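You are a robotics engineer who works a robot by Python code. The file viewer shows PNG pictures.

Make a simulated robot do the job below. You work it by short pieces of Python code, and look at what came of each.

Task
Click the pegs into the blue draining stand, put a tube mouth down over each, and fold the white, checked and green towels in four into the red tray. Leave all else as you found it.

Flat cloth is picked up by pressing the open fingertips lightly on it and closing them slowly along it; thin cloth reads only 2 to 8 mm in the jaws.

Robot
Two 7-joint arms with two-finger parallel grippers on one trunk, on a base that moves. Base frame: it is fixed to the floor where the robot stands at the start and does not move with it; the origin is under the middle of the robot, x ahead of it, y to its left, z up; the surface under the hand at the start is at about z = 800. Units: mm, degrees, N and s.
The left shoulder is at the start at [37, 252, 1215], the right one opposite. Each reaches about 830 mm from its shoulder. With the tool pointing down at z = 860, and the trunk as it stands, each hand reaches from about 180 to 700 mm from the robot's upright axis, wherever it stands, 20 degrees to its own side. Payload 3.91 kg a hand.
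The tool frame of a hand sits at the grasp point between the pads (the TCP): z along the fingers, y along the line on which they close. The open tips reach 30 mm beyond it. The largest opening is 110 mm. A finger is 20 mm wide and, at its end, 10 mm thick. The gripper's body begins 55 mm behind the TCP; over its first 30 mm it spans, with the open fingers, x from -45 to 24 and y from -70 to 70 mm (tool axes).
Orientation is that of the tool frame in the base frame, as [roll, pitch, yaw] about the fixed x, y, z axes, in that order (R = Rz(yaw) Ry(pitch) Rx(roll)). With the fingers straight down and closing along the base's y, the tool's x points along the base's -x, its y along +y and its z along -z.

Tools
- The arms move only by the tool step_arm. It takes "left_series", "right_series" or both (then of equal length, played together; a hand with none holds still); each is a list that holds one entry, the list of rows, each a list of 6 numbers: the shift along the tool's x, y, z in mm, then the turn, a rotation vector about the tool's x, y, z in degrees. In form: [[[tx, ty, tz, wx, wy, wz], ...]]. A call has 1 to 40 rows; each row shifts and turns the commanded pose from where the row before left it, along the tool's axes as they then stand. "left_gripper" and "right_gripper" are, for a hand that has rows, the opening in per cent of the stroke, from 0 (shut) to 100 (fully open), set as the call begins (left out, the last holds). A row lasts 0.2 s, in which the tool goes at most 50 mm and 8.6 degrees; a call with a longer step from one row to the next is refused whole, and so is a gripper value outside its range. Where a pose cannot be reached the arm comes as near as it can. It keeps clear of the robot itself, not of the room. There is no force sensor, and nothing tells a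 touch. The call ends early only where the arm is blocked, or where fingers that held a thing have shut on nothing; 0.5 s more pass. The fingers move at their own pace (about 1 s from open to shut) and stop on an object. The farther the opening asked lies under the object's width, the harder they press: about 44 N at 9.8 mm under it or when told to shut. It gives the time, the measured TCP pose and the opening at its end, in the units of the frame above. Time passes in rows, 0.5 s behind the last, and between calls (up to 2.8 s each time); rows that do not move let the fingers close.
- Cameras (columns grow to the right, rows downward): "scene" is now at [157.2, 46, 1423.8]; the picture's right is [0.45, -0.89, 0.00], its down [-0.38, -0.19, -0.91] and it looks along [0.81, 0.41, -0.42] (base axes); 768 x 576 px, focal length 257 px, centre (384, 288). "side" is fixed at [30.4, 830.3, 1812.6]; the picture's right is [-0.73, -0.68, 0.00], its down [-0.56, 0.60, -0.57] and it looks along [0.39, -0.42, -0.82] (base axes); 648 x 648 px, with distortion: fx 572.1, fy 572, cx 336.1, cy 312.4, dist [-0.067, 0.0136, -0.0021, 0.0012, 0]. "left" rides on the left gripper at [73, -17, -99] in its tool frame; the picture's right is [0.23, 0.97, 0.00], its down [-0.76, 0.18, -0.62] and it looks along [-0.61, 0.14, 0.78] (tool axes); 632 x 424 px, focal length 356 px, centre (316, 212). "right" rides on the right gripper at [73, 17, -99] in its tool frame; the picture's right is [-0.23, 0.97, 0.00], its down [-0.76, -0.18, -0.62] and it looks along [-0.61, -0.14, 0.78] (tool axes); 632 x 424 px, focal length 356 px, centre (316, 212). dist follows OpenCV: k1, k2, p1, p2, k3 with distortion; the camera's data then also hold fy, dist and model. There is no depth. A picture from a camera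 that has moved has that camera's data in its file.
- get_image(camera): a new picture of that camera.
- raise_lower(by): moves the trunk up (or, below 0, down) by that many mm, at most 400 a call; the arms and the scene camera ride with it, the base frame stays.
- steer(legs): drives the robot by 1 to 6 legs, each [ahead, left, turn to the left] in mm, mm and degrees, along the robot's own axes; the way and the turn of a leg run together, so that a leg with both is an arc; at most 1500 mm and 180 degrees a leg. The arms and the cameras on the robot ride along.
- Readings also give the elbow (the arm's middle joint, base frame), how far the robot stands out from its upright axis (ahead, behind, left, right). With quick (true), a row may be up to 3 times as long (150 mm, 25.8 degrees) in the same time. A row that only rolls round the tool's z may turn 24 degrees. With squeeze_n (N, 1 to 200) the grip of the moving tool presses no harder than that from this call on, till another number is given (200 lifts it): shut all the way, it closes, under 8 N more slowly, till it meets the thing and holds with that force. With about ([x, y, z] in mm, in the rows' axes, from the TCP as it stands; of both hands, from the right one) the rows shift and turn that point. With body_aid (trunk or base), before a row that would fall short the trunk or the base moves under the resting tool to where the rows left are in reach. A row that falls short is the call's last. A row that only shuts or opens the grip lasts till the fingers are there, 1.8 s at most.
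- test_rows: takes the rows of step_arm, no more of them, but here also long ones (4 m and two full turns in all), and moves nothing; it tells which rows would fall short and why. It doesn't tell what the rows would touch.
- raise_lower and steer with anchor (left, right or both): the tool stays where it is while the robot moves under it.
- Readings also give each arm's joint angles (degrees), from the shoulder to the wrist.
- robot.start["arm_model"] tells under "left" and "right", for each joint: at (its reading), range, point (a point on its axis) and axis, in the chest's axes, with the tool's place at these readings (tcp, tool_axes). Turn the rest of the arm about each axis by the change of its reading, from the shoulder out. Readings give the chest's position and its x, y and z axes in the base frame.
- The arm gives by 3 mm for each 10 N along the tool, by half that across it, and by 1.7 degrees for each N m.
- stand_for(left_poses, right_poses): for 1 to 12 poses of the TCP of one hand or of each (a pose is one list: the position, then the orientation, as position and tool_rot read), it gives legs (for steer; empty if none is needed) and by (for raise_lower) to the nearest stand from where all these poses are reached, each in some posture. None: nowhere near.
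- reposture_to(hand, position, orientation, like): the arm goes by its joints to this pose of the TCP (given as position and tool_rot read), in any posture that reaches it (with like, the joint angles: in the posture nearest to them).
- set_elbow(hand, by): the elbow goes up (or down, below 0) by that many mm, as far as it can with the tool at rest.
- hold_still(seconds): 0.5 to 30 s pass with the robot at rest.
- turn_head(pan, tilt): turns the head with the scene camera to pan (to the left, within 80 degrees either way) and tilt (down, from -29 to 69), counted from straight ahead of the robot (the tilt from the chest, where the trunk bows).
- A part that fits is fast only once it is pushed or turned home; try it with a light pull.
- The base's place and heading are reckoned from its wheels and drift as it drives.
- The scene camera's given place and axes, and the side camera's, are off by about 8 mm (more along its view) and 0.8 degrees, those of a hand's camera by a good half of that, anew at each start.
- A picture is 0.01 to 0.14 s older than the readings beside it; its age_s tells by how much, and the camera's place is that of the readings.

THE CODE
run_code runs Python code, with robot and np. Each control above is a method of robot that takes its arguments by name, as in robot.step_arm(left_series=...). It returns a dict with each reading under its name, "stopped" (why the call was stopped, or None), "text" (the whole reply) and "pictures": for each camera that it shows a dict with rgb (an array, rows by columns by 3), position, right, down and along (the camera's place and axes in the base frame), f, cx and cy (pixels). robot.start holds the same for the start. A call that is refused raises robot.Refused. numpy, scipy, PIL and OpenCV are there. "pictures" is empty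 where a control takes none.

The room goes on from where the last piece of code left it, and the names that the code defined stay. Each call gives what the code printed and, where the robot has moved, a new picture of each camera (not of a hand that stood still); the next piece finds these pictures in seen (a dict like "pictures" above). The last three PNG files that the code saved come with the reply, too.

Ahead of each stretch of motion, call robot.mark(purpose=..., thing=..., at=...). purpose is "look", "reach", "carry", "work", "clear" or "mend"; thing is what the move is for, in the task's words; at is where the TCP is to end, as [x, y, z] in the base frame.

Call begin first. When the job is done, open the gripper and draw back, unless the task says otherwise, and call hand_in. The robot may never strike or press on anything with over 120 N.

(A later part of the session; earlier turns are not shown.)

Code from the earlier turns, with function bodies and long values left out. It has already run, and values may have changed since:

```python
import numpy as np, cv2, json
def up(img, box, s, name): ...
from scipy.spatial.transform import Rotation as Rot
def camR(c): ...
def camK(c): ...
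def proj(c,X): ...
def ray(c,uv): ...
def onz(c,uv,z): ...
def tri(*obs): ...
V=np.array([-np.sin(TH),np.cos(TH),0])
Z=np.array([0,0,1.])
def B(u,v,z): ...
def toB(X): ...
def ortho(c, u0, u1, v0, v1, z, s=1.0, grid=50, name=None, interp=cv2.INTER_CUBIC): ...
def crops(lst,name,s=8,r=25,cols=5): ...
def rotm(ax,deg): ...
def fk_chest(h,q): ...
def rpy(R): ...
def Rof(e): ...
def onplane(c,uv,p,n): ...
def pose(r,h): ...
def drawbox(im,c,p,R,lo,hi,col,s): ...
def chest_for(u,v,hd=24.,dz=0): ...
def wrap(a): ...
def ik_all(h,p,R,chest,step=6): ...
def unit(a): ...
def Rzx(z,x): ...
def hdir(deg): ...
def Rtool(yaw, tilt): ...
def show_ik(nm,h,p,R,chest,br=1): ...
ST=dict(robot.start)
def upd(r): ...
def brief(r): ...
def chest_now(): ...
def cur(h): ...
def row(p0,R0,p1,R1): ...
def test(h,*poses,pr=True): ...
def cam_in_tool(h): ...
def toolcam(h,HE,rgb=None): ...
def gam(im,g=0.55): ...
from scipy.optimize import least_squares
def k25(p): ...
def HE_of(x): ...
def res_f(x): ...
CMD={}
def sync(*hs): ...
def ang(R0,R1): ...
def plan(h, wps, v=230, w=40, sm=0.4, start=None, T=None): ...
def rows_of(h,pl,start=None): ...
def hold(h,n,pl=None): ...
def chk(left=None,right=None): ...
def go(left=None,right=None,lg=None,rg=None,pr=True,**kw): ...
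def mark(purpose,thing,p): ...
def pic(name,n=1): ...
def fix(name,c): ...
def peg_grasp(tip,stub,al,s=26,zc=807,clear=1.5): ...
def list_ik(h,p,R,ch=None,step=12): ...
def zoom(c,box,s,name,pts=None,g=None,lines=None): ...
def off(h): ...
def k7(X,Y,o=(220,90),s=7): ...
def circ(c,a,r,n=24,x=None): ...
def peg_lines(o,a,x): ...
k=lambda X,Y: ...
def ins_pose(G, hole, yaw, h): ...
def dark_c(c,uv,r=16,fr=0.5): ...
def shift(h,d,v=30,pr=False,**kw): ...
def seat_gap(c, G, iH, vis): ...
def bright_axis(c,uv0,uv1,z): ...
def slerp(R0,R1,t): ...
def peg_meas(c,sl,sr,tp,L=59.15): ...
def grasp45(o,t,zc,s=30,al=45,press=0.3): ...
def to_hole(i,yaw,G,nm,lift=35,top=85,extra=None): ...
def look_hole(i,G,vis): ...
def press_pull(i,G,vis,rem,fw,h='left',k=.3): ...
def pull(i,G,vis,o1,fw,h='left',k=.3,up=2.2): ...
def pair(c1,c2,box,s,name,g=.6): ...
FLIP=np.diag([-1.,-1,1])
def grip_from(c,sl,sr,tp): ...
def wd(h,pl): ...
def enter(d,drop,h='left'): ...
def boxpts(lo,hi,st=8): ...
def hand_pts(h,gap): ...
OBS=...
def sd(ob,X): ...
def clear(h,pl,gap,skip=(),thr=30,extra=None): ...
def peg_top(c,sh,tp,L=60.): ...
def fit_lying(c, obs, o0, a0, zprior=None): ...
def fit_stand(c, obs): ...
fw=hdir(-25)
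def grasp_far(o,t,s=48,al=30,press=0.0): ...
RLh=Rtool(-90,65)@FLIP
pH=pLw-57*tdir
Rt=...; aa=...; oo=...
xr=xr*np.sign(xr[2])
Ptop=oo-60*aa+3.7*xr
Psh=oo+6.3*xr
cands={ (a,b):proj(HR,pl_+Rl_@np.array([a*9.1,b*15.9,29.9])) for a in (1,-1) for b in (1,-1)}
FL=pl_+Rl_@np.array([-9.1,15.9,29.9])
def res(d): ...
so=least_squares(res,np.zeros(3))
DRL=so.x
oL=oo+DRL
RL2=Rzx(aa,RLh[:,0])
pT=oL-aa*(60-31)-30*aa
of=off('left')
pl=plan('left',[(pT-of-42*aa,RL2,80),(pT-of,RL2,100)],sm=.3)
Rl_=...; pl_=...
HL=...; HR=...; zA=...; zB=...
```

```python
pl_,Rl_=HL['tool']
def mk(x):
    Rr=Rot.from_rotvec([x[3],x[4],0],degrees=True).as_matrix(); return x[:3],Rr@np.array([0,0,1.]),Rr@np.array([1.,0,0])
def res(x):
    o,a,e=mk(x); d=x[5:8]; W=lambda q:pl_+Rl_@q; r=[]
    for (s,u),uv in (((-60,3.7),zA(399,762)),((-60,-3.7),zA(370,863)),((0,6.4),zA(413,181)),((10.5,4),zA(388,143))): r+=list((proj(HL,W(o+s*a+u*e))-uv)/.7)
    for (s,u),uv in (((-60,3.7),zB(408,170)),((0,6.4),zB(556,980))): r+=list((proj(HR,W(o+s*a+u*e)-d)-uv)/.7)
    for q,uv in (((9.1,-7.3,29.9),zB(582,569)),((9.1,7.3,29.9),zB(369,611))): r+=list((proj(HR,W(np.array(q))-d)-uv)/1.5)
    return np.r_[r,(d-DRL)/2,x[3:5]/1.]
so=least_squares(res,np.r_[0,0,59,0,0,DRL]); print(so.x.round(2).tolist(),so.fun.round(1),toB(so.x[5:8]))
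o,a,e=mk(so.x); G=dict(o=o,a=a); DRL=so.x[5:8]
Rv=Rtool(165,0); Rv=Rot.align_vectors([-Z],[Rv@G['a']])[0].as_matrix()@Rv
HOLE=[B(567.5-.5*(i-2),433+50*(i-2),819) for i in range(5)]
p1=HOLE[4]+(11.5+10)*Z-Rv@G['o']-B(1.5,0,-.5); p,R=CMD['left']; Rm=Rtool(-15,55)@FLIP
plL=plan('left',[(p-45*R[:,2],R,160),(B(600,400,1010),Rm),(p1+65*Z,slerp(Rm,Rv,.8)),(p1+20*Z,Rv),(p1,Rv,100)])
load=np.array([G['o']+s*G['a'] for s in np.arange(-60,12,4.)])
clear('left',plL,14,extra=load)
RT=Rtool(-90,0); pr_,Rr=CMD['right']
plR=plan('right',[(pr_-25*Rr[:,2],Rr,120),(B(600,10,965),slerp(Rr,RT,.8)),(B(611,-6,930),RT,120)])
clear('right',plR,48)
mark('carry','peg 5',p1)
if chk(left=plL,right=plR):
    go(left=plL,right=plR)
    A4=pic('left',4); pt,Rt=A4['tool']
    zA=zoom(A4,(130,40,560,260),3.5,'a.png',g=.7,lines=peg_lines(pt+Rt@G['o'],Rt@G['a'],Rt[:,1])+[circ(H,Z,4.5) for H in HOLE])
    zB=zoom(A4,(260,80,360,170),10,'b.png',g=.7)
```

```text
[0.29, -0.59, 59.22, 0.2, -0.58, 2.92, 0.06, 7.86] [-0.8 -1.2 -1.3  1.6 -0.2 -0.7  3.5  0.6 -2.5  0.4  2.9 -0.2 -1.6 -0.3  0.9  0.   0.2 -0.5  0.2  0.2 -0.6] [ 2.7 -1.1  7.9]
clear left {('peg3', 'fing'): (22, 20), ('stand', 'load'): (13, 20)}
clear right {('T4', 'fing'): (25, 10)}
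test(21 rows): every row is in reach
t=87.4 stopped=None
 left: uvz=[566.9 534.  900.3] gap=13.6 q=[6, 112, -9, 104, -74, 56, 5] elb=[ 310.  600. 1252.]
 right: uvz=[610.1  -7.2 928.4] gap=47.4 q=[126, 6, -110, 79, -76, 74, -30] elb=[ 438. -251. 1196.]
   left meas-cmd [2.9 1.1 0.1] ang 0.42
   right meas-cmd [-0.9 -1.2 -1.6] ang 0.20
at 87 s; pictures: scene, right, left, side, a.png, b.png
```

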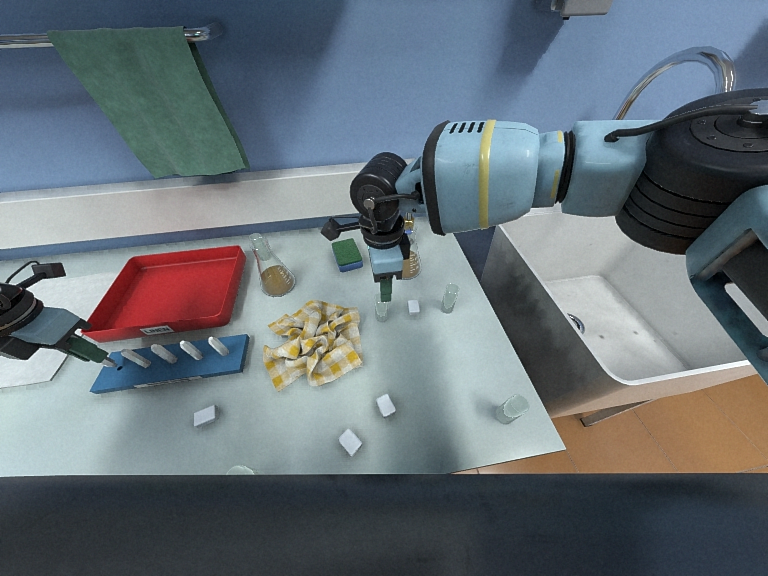

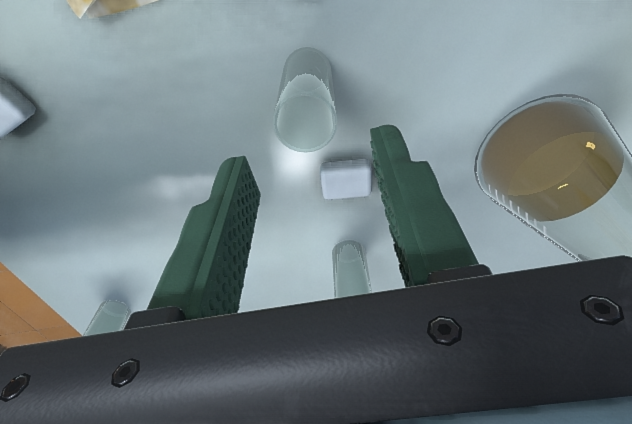

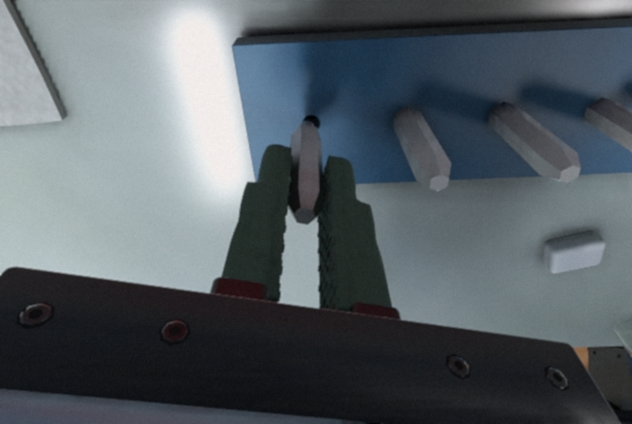

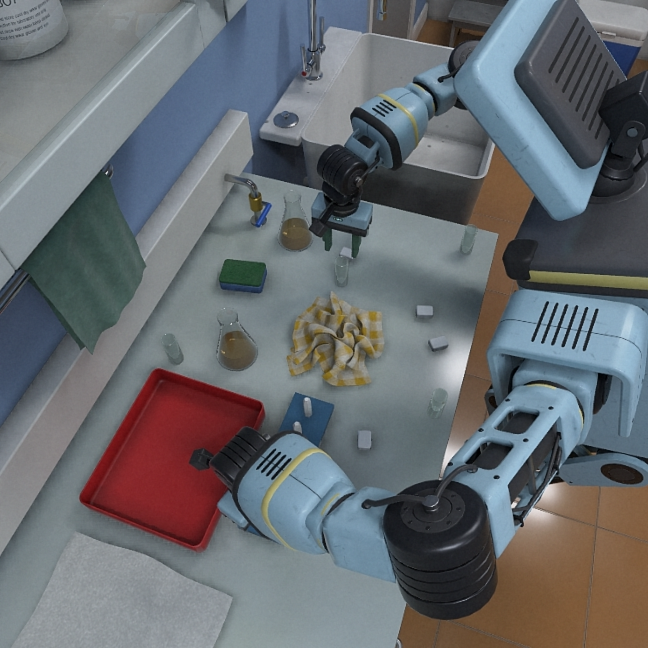

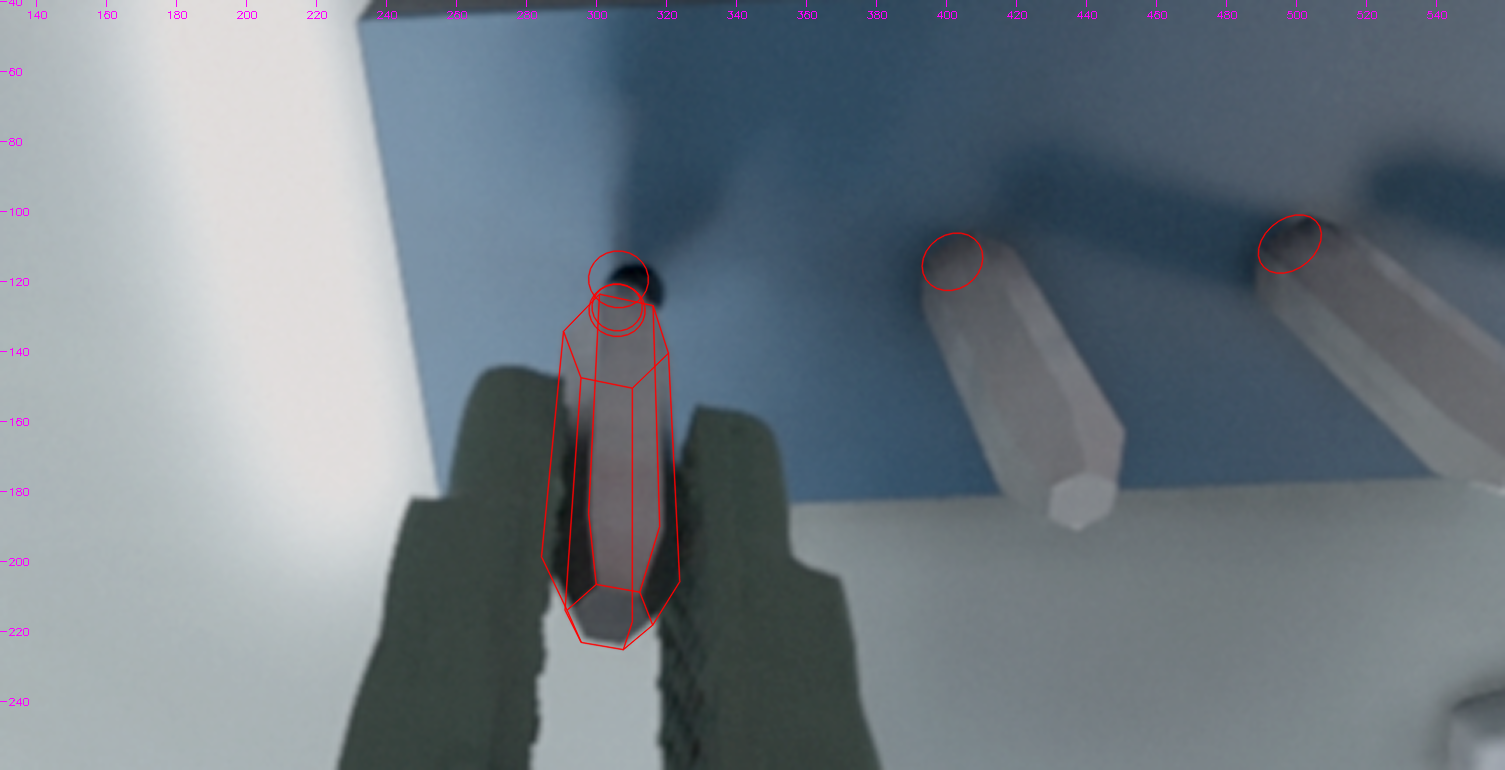

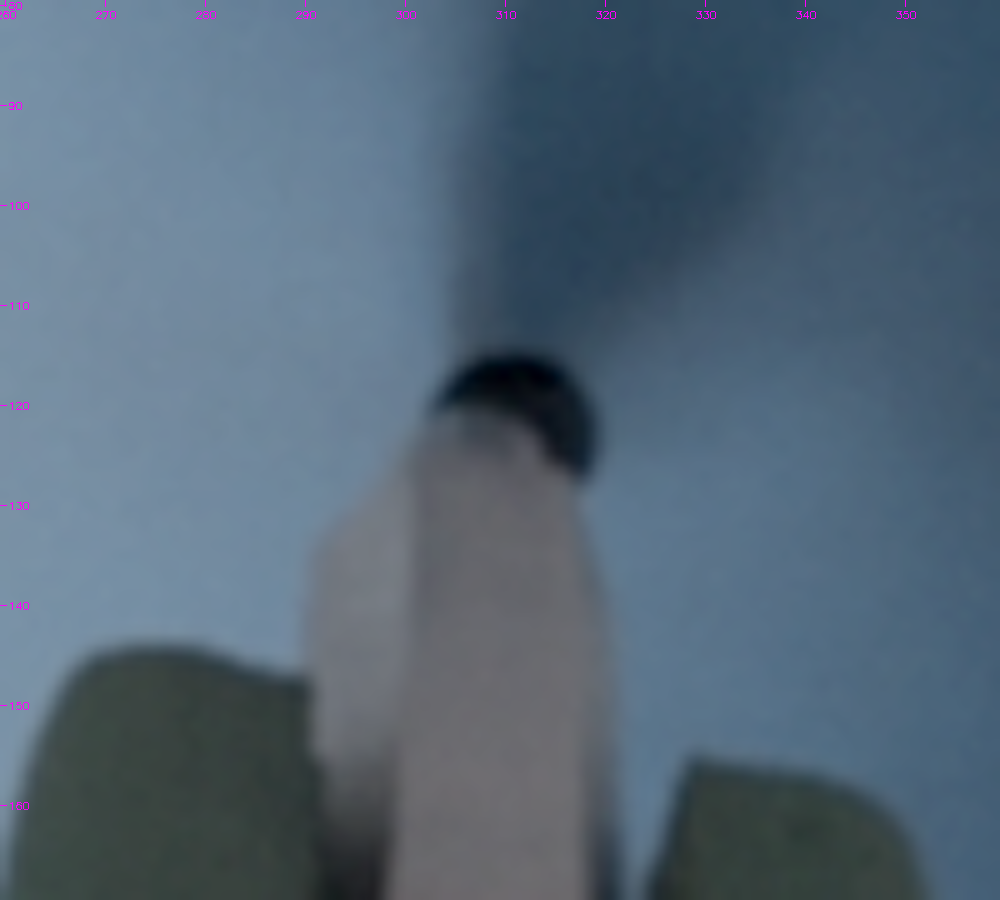

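```python
OBS['peg4']=('cyl',566,532,[(800,8),(880,8)])
zC=zoom(A4,(380,90,600,200),7,'c.png',g=.7)
HOLE=fit_stand(A4,[(4,0,(310.9,122.7),.4),(3,60,zA(1083,502),.7),(2,60,(569,174.3),1.0),(3,0,(406.3,118.5),1.2)])
st=pt+Rt@(G['o']+11.5*G['a']); d=HOLE[4]-st; print('hole',toB(HOLE[4]),'stub',toB(st))
if np.linalg.norm(d[:2])<5 and abs(HOLE[4][2]-819)<3:
    mark('work','peg 5',CMD['left'][0]+d-11*Z)
    e=enter(d*[1,1,0],-d[2]+2.5)
    A5=pic('left',3); zoom(A5,(260,80,360,170),7,'b.png',g=.7)
    if e<1.2:
        c1,o1=press_pull(4,G,[],9.0+2.5,fw,k=0)
        if o1[2]<12:
            c2=pull(4,G,[],o1,fw,k=0,up=2.2); pair(c1,c2,(220,60,480,240),3.2,'a.png')
```

```text
[565.37, 430.63, 820.66, 0.18] [-0.5  0.8  0.7 -2.1 -0.1  1.5  0.   0.1  0.1]
hole [565.1 530.6 820.7] stub [567.  533.1 829.3]
give [0.  0.  1.1]
pressed: off [ 3.3  0.7 10.2] z 880.3 
pulled: off [ 3.   1.2 -1.6] z 881.4
at 91 s; pictures: scene, left, side, c.png, b.png, a.png
```

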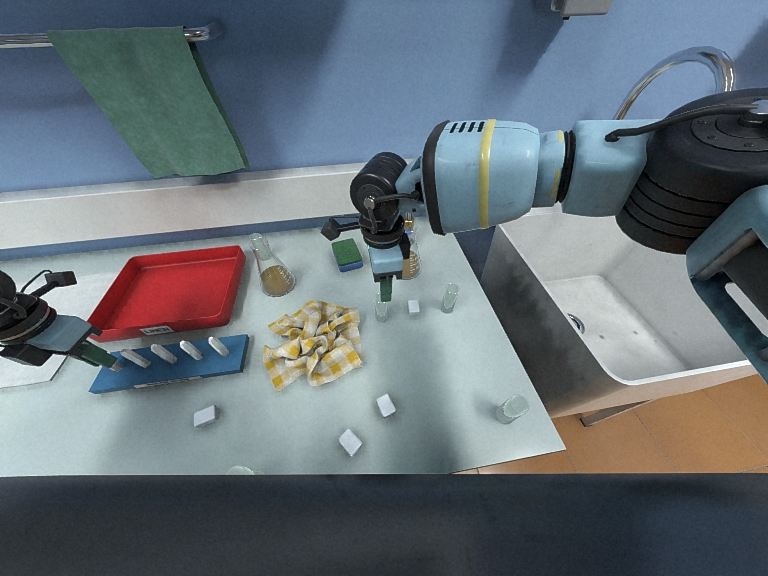

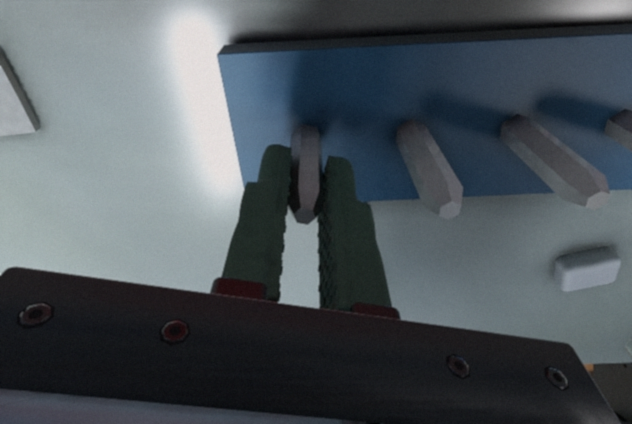

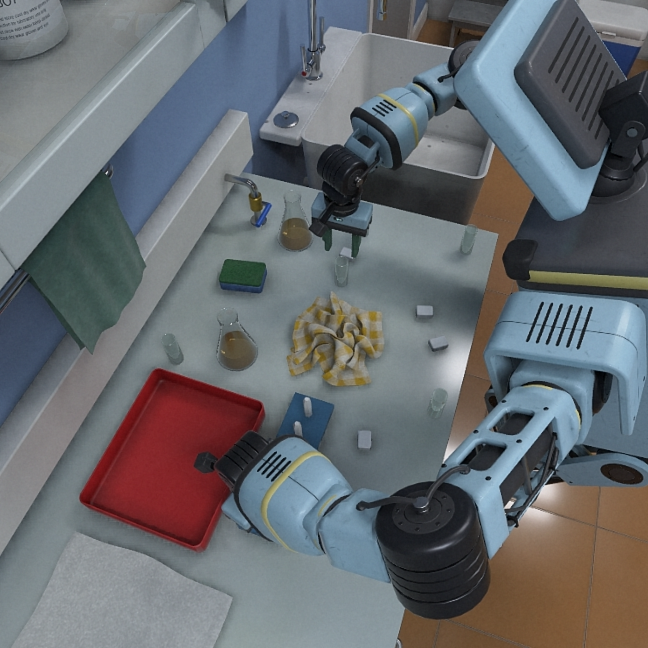

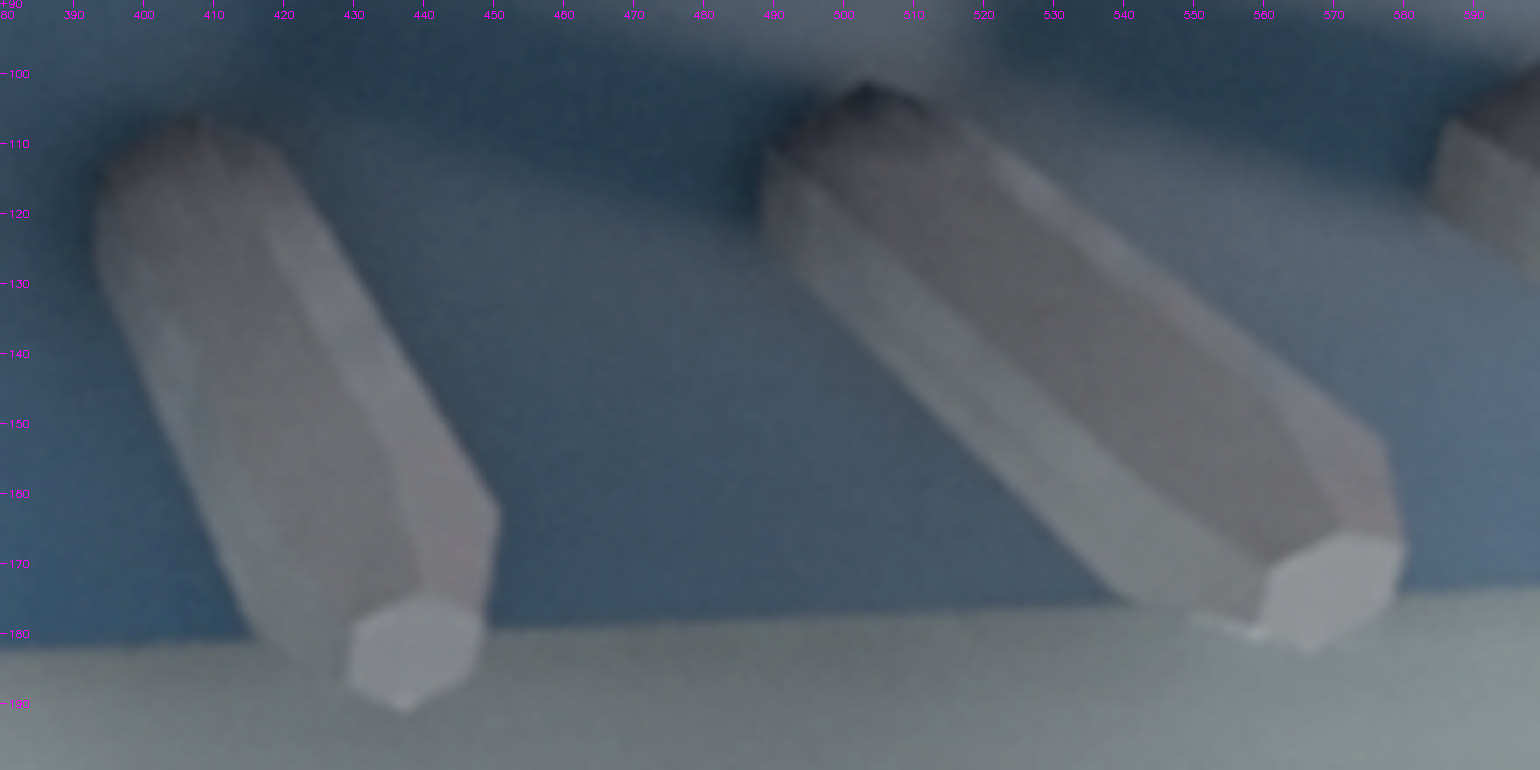

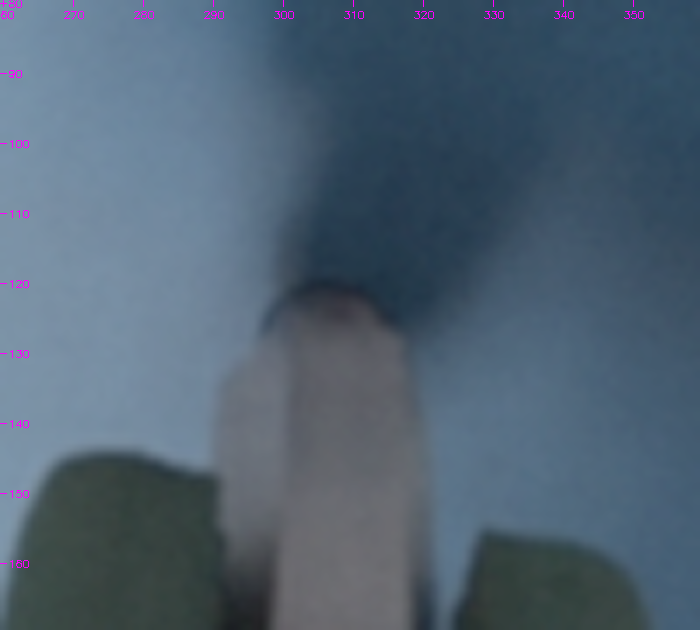

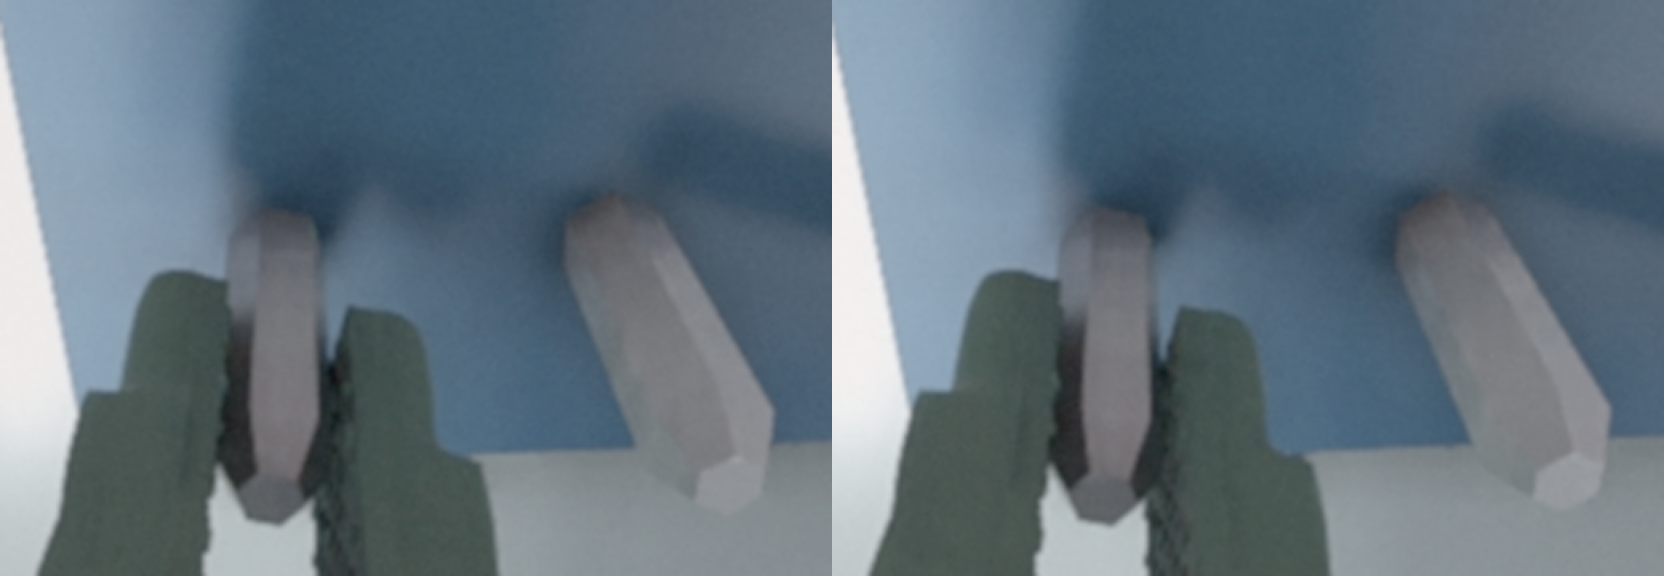

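```python
mark('clear','peg 5',CMD['left'][0]+45*Z)
shift('left',-1.7*Z,20)
go(left=hold('left',1),lg=40,pr=False)
Rel5=pic('left',3)
T=pic('right',4)
zA=zoom(T,(250,30,370,170),8,'a.png')
zB=zoom(Rel5,(230,90,480,240),5,'b.png',g=.7)
```

```text
left uvz [565.  531.7 880.8] off [ 2.8  1.3 -0.5] ang 0.42 gap 13.6
at 92 s; pictures: scene, left, side, a.png, b.png
```

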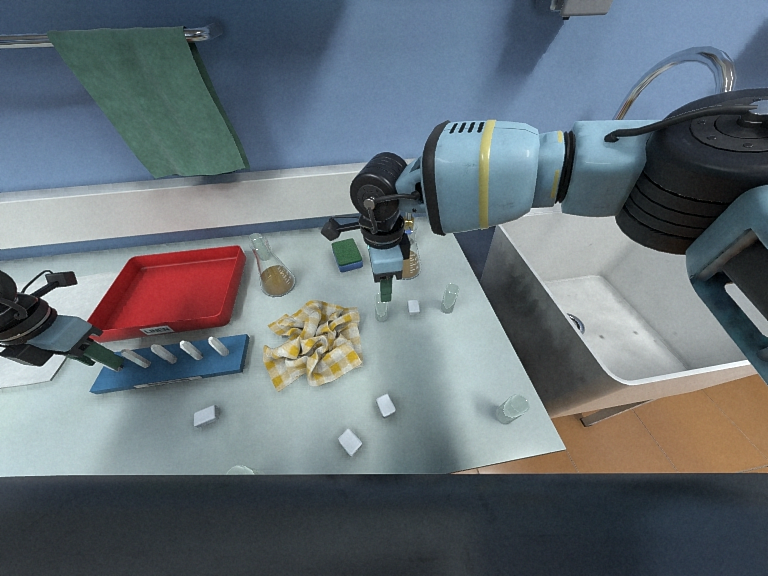

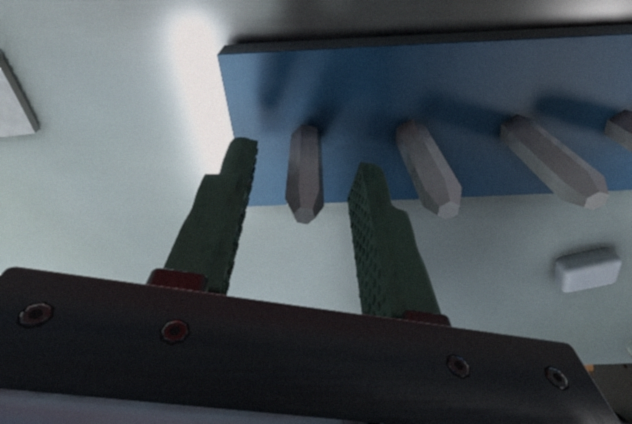

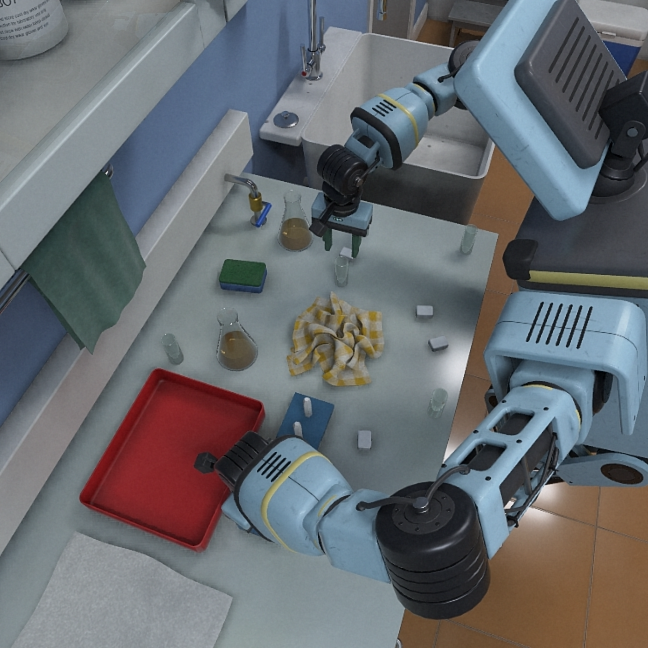

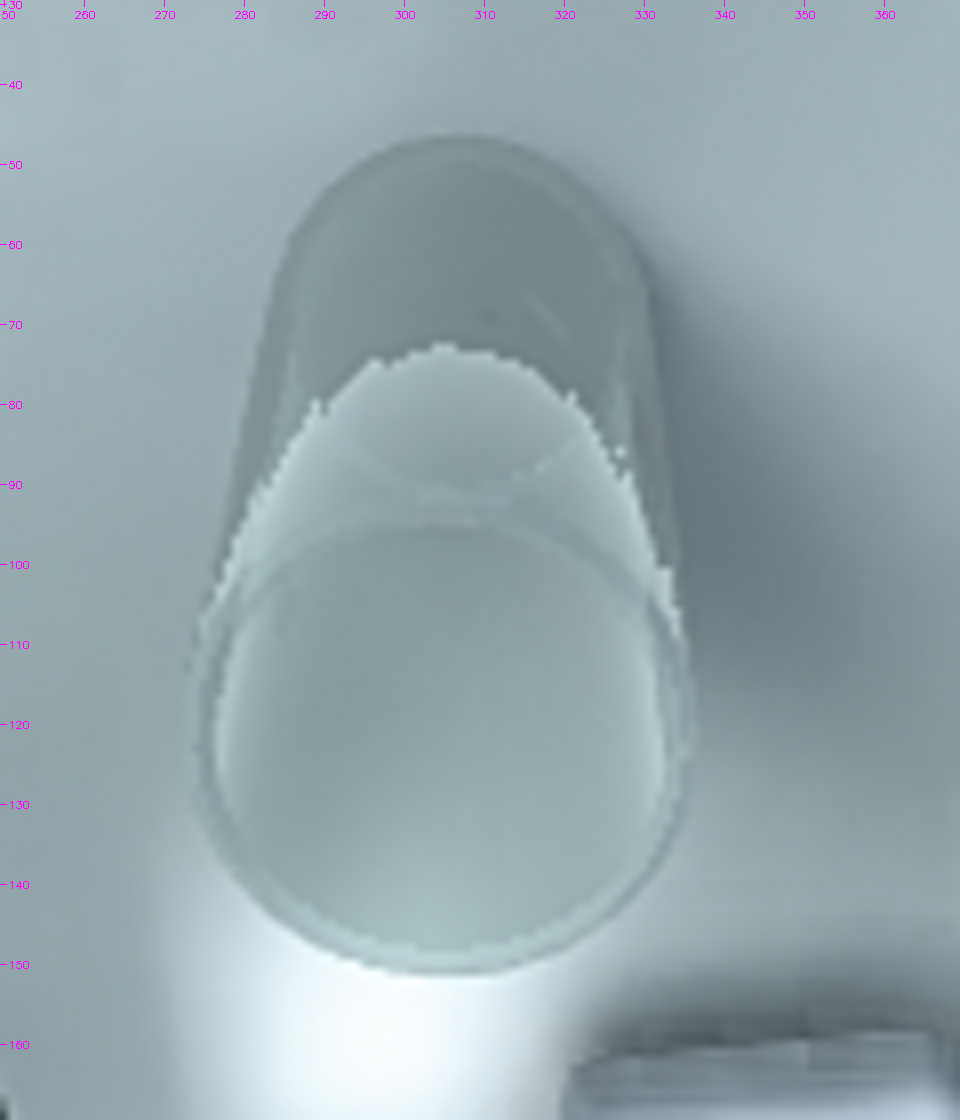

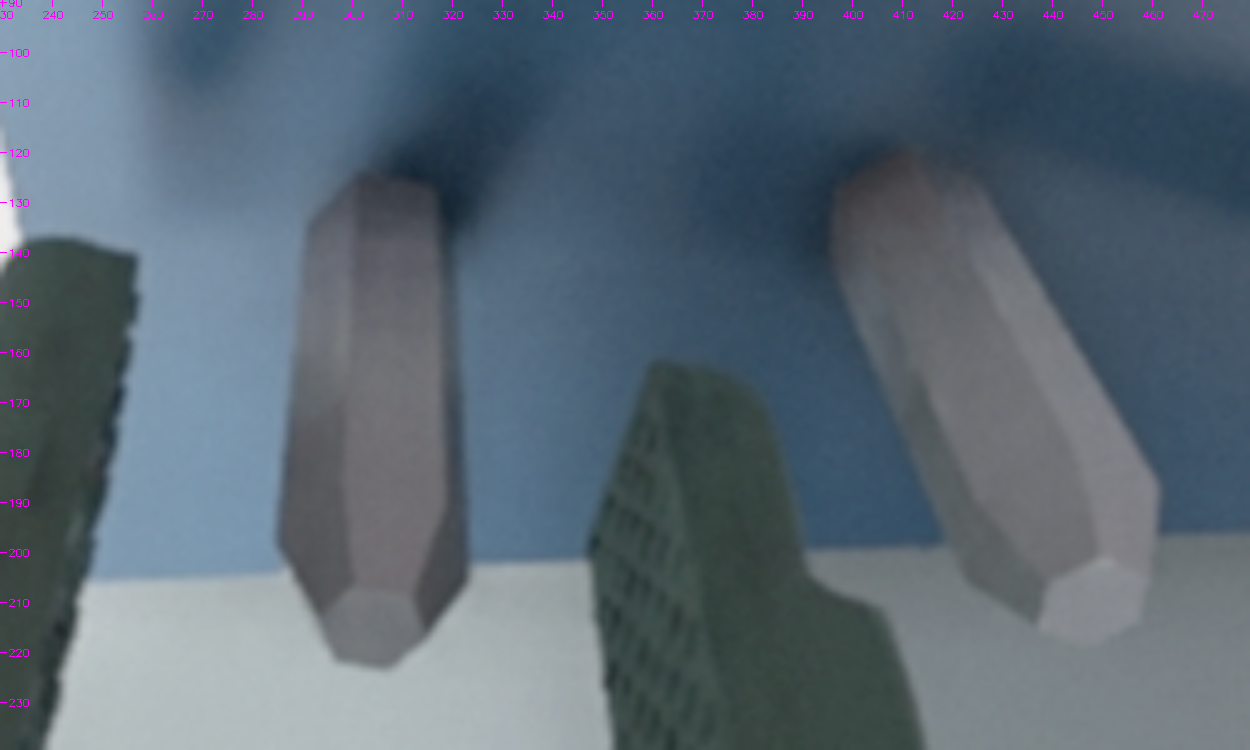

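```python
def fit_tube(c,top,bot,x0,z0=797,fixr=None,fixh=None,sz=2.):
    def res(x):
        u,v,r,h,z=x; o=[]
        for pts,zz in ((top,z+h),(bot,z)):
            for q in pts: X=toB(onz(c,q,zz)); o.append((np.hypot(X[0]-u,X[1]-v)-r)/.3)
        o.append((z-z0)/sz)
        if fixr: o.append((r-fixr)/.05)
        if fixh: o.append((h-fixh)/.2)
        return o
    so=least_squares(res,[x0[0],x0[1],14,72,z0]); print(so.x.round(2).tolist(),so.fun.round(1)); return so.x
x=fit_tube(T,[zA(*p) for p in ((190,735),(695,720),(450,977),(440,503),(260,903),(640,880))],[zA(*p) for p in ((455,133),(290,240),(640,255),(350,168),(570,172))],(611,-6))
def tube_lines(b,a,r,h): return [circ(b,a,r),circ(b+h*unit(a),a,r)]
zoom(T,(250,30,370,170),6,'a.png',lines=tube_lines(B(x[0],x[1],x[4]),Z,x[2],x[3]))
zB=zoom(HR,(60,130,180,215),8,'b.png')
```

```text
[608.15, -2.25, 14.03, 74.61, 797.09] [-0.5  0.2  0.2 -0.6  0.2 -1.2 -0.3  0.7  1.5  0.1 -0.5  0. ]
at 92 s; pictures: a.png, b.png
```

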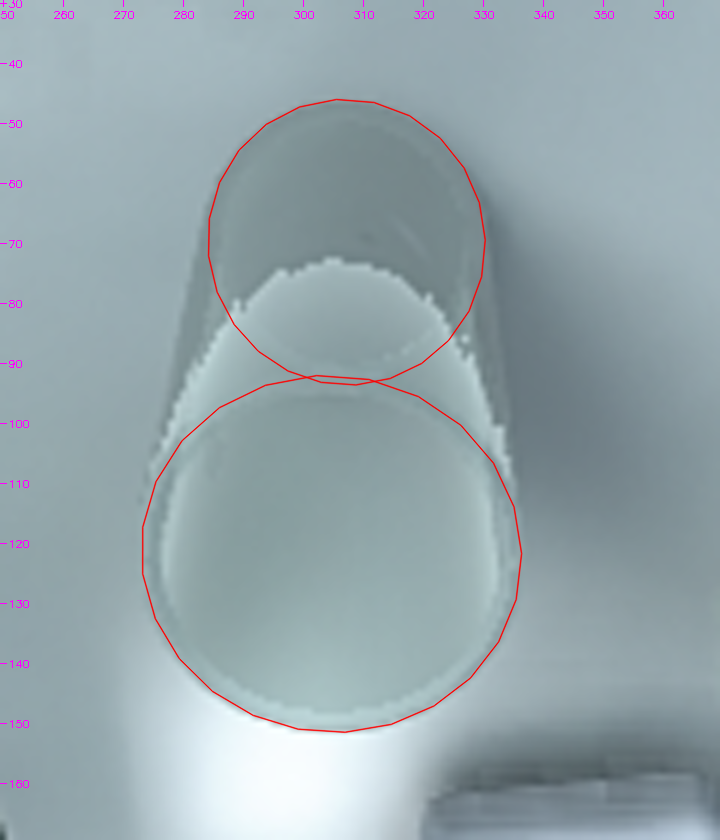

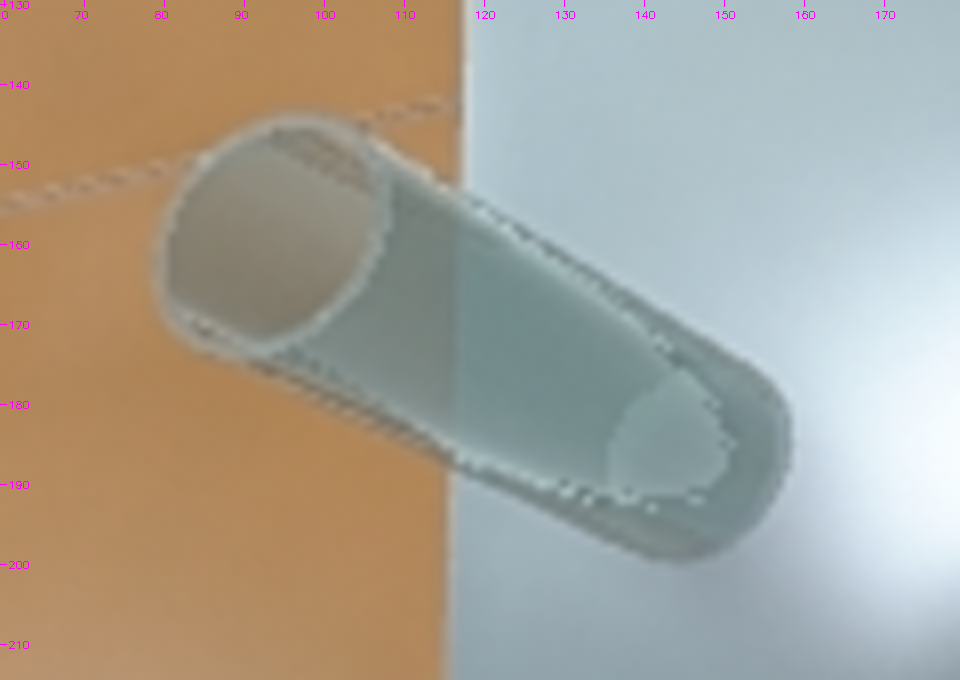

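```python
TR,TH_=14.,75.
RLt=Rtool(-90,90)@FLIP; RRt=Rtool(90,90)@FLIP
pLt=B(540,180,1005)
p,R=CMD['left']
plL=plan('left',[(p+50*Z,R,140),(B(555,380,1000),slerp(R,RLt,.55)),(pLt,RLt)])
pg=B(x[0],x[1],x[4]+TH_+1); of=off('right')
plR=plan('right',[(pg-of+30*Z,RT,100),(pg-of,RT,100)])
clear('left',plL,46); print(wd('left',plL))
test('left',(p+50*Z,R),(B(555,380,1000),slerp(R,RLt,.55)),(pLt,RLt),(pLt+50*V,RLt),(HOLE[4]+170*Z,Rtool(90,0)),(HOLE[4]+75*Z,Rtool(90,0)))
mark('reach','tube 1',pg)
if chk(left=plL,right=plR):
    go(left=plL,right=plR,lg=48,rg=44)
    T=pic('right',3); zoom(T,(230,60,390,250),5,'a.png',lines=tube_lines(B(x[0],x[1],x[4]),Z,TR,TH_))
```

```text
clear left {('peg3', 'fing'): (4, 0), ('peg4', 'fing'): (12, 0)}
[438. 435. 429. 419. 409. 400. 393. 388. 383. 380. 376. 370. 366. 365. 367. 372. 379. 382.]
every row is in reach
test(18 rows): every row is in reach
t=96.0 stopped=None
 left: uvz=[ 540.8  180.3 1005. ] gap=47.4 q=[60, 70, -51, 118, -15, 39, -99] elb=[ 330.  592. 1046.]
 right: uvz=[607.9  -2.4 873.2] gap=43.4 q=[121, 4, -112, 77, -80, 70, -29] elb=[ 443. -242. 1164.]
   left meas-cmd [0.8 0.3 0. ] ang 0.28
   right meas-cmd [-1.2 -1.5 -1.5] ang 0.22
at 96 s; pictures: scene, right, left, side, a.png
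```

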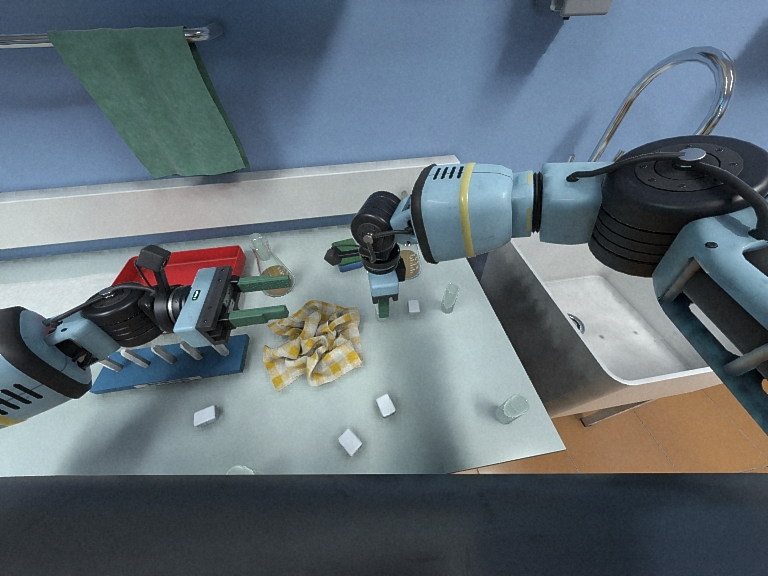

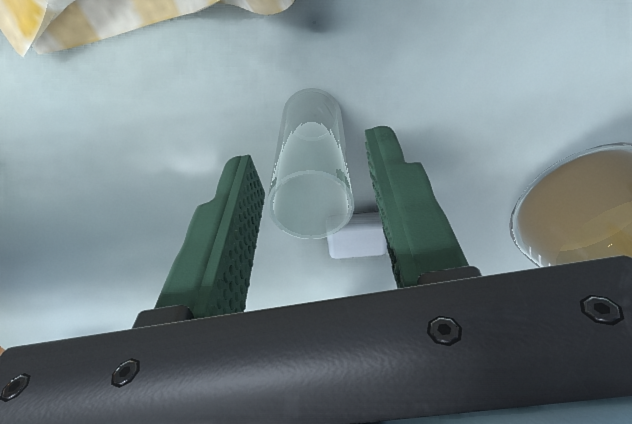

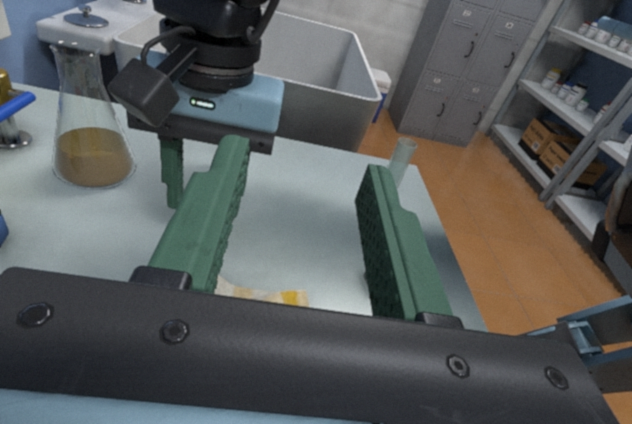

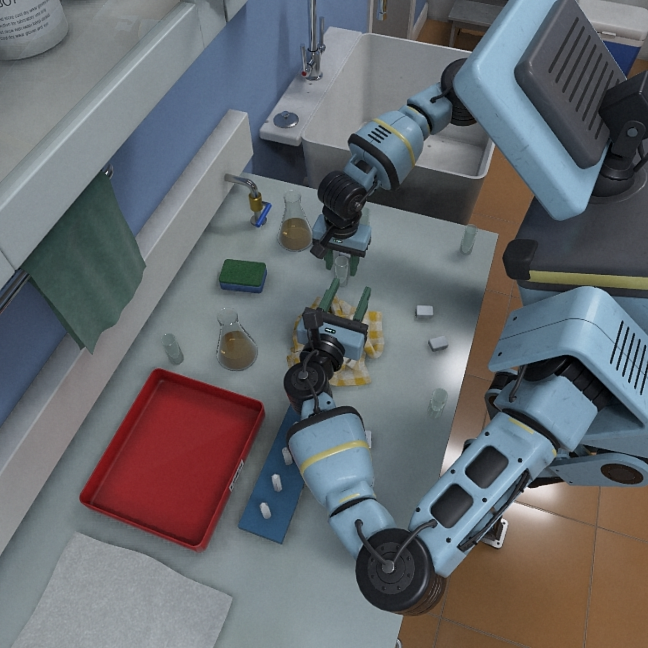

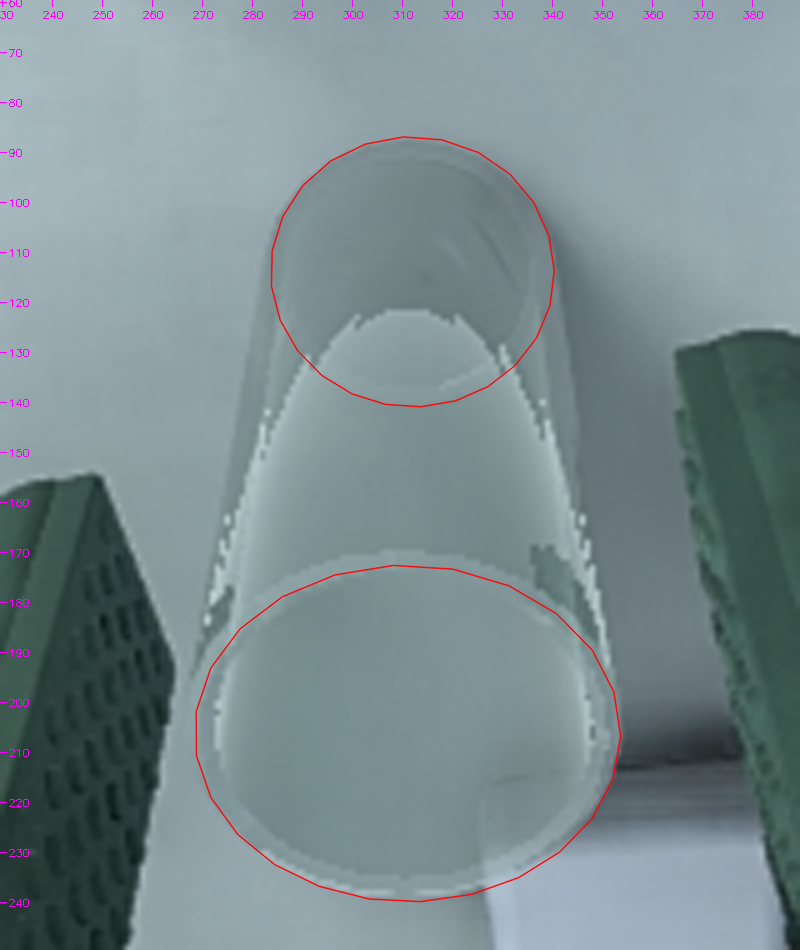

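```python
TH_=74.
go(right=hold('right',1),rg=0,squeeze_n=15,pr=False); print('gap',ST['right_finger_gap'])
pt,Rt=cur('right'); GT=dict(b=Rt.T@(B(x[0],x[1],x[4])-pt),a=Rt.T@Z); print(GT['b'],GT['a'].round(3).tolist())   # b: closed end, a: toward the mouth
def offer(GT,back):
    pl_,Rl_=cur('left'); z=Rl_[:,2]
    R=Rot.align_vectors([z],[RRt@GT['a']])[0].as_matrix()@RRt
    return pl_+z*(back+0.5)-DRL-R@GT['b']-B(-.5,-.8,-2),R
p1,R1=offer(GT,48); p,R=CMD['right']
load=np.vstack([circ(GT['b']+s*GT['a'],GT['a'],14,12) for s in (0,25,50,74)])
pl=plan('right',[(p+55*Z,R,140),(B(570,10,985),slerp(R,R1,.6)),(p1,R1)])
clear('right',pl,28,skip=('T4',),extra=load); print(wd('right',pl))
mark('carry','tube 1',offer(GT,0)[0])
if 24<ST['right_finger_gap']<30 and chk(right=pl):
    go(right=pl)
    HL=pic('left',4); HR=pic('right',3); pt,Rt=HR['tool']
    zA=zoom(HL,(220,20,400,220),5,'a.png',lines=tube_lines(pt+Rt@GT['b']+DRL,Rt@GT['a'],TR,TH_))
    pl_,Rl_=HL['tool']; ft=[pl_+Rl_@np.array([a*9.1,b*23.8,29.9])-DRL for a in (1,-1) for b in (1,-1)]
    zB=zoom(HR,(220,20,400,250),5,'b.png',lines=tube_lines(pt+Rt@GT['b'],Rt@GT['a'],TR,TH_),pts=ft)
```

```text
gap 28.2
[ 0.1  0.5 76.1] [-0.002, -0.003, -1.0]
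clear right {('bench', 'load'): (5, 0)}
[537. 535. 530. 520. 508. 497. 487. 478. 470. 464. 459. 456. 454. 454. 455. 455.]
test(16 rows): every row is in reach
t=101.2 stopped=None
 left: uvz=[ 540.8  180.6 1005.1] gap=47.4 q=[60, 70, -51, 118, -15, 39, -98] elb=[ 330.  592. 1046.]
 right: uvz=[538.3  56.7 996.8] gap=28.2 q=[78, 29, -66, 101, -43, 37, -76] elb=[ 336. -366.  969.]
   right meas-cmd [ 0.  -1.4 -1.9] ang 0.33
at 101 s; pictures: scene, right, left, side, a.png, b.png
```

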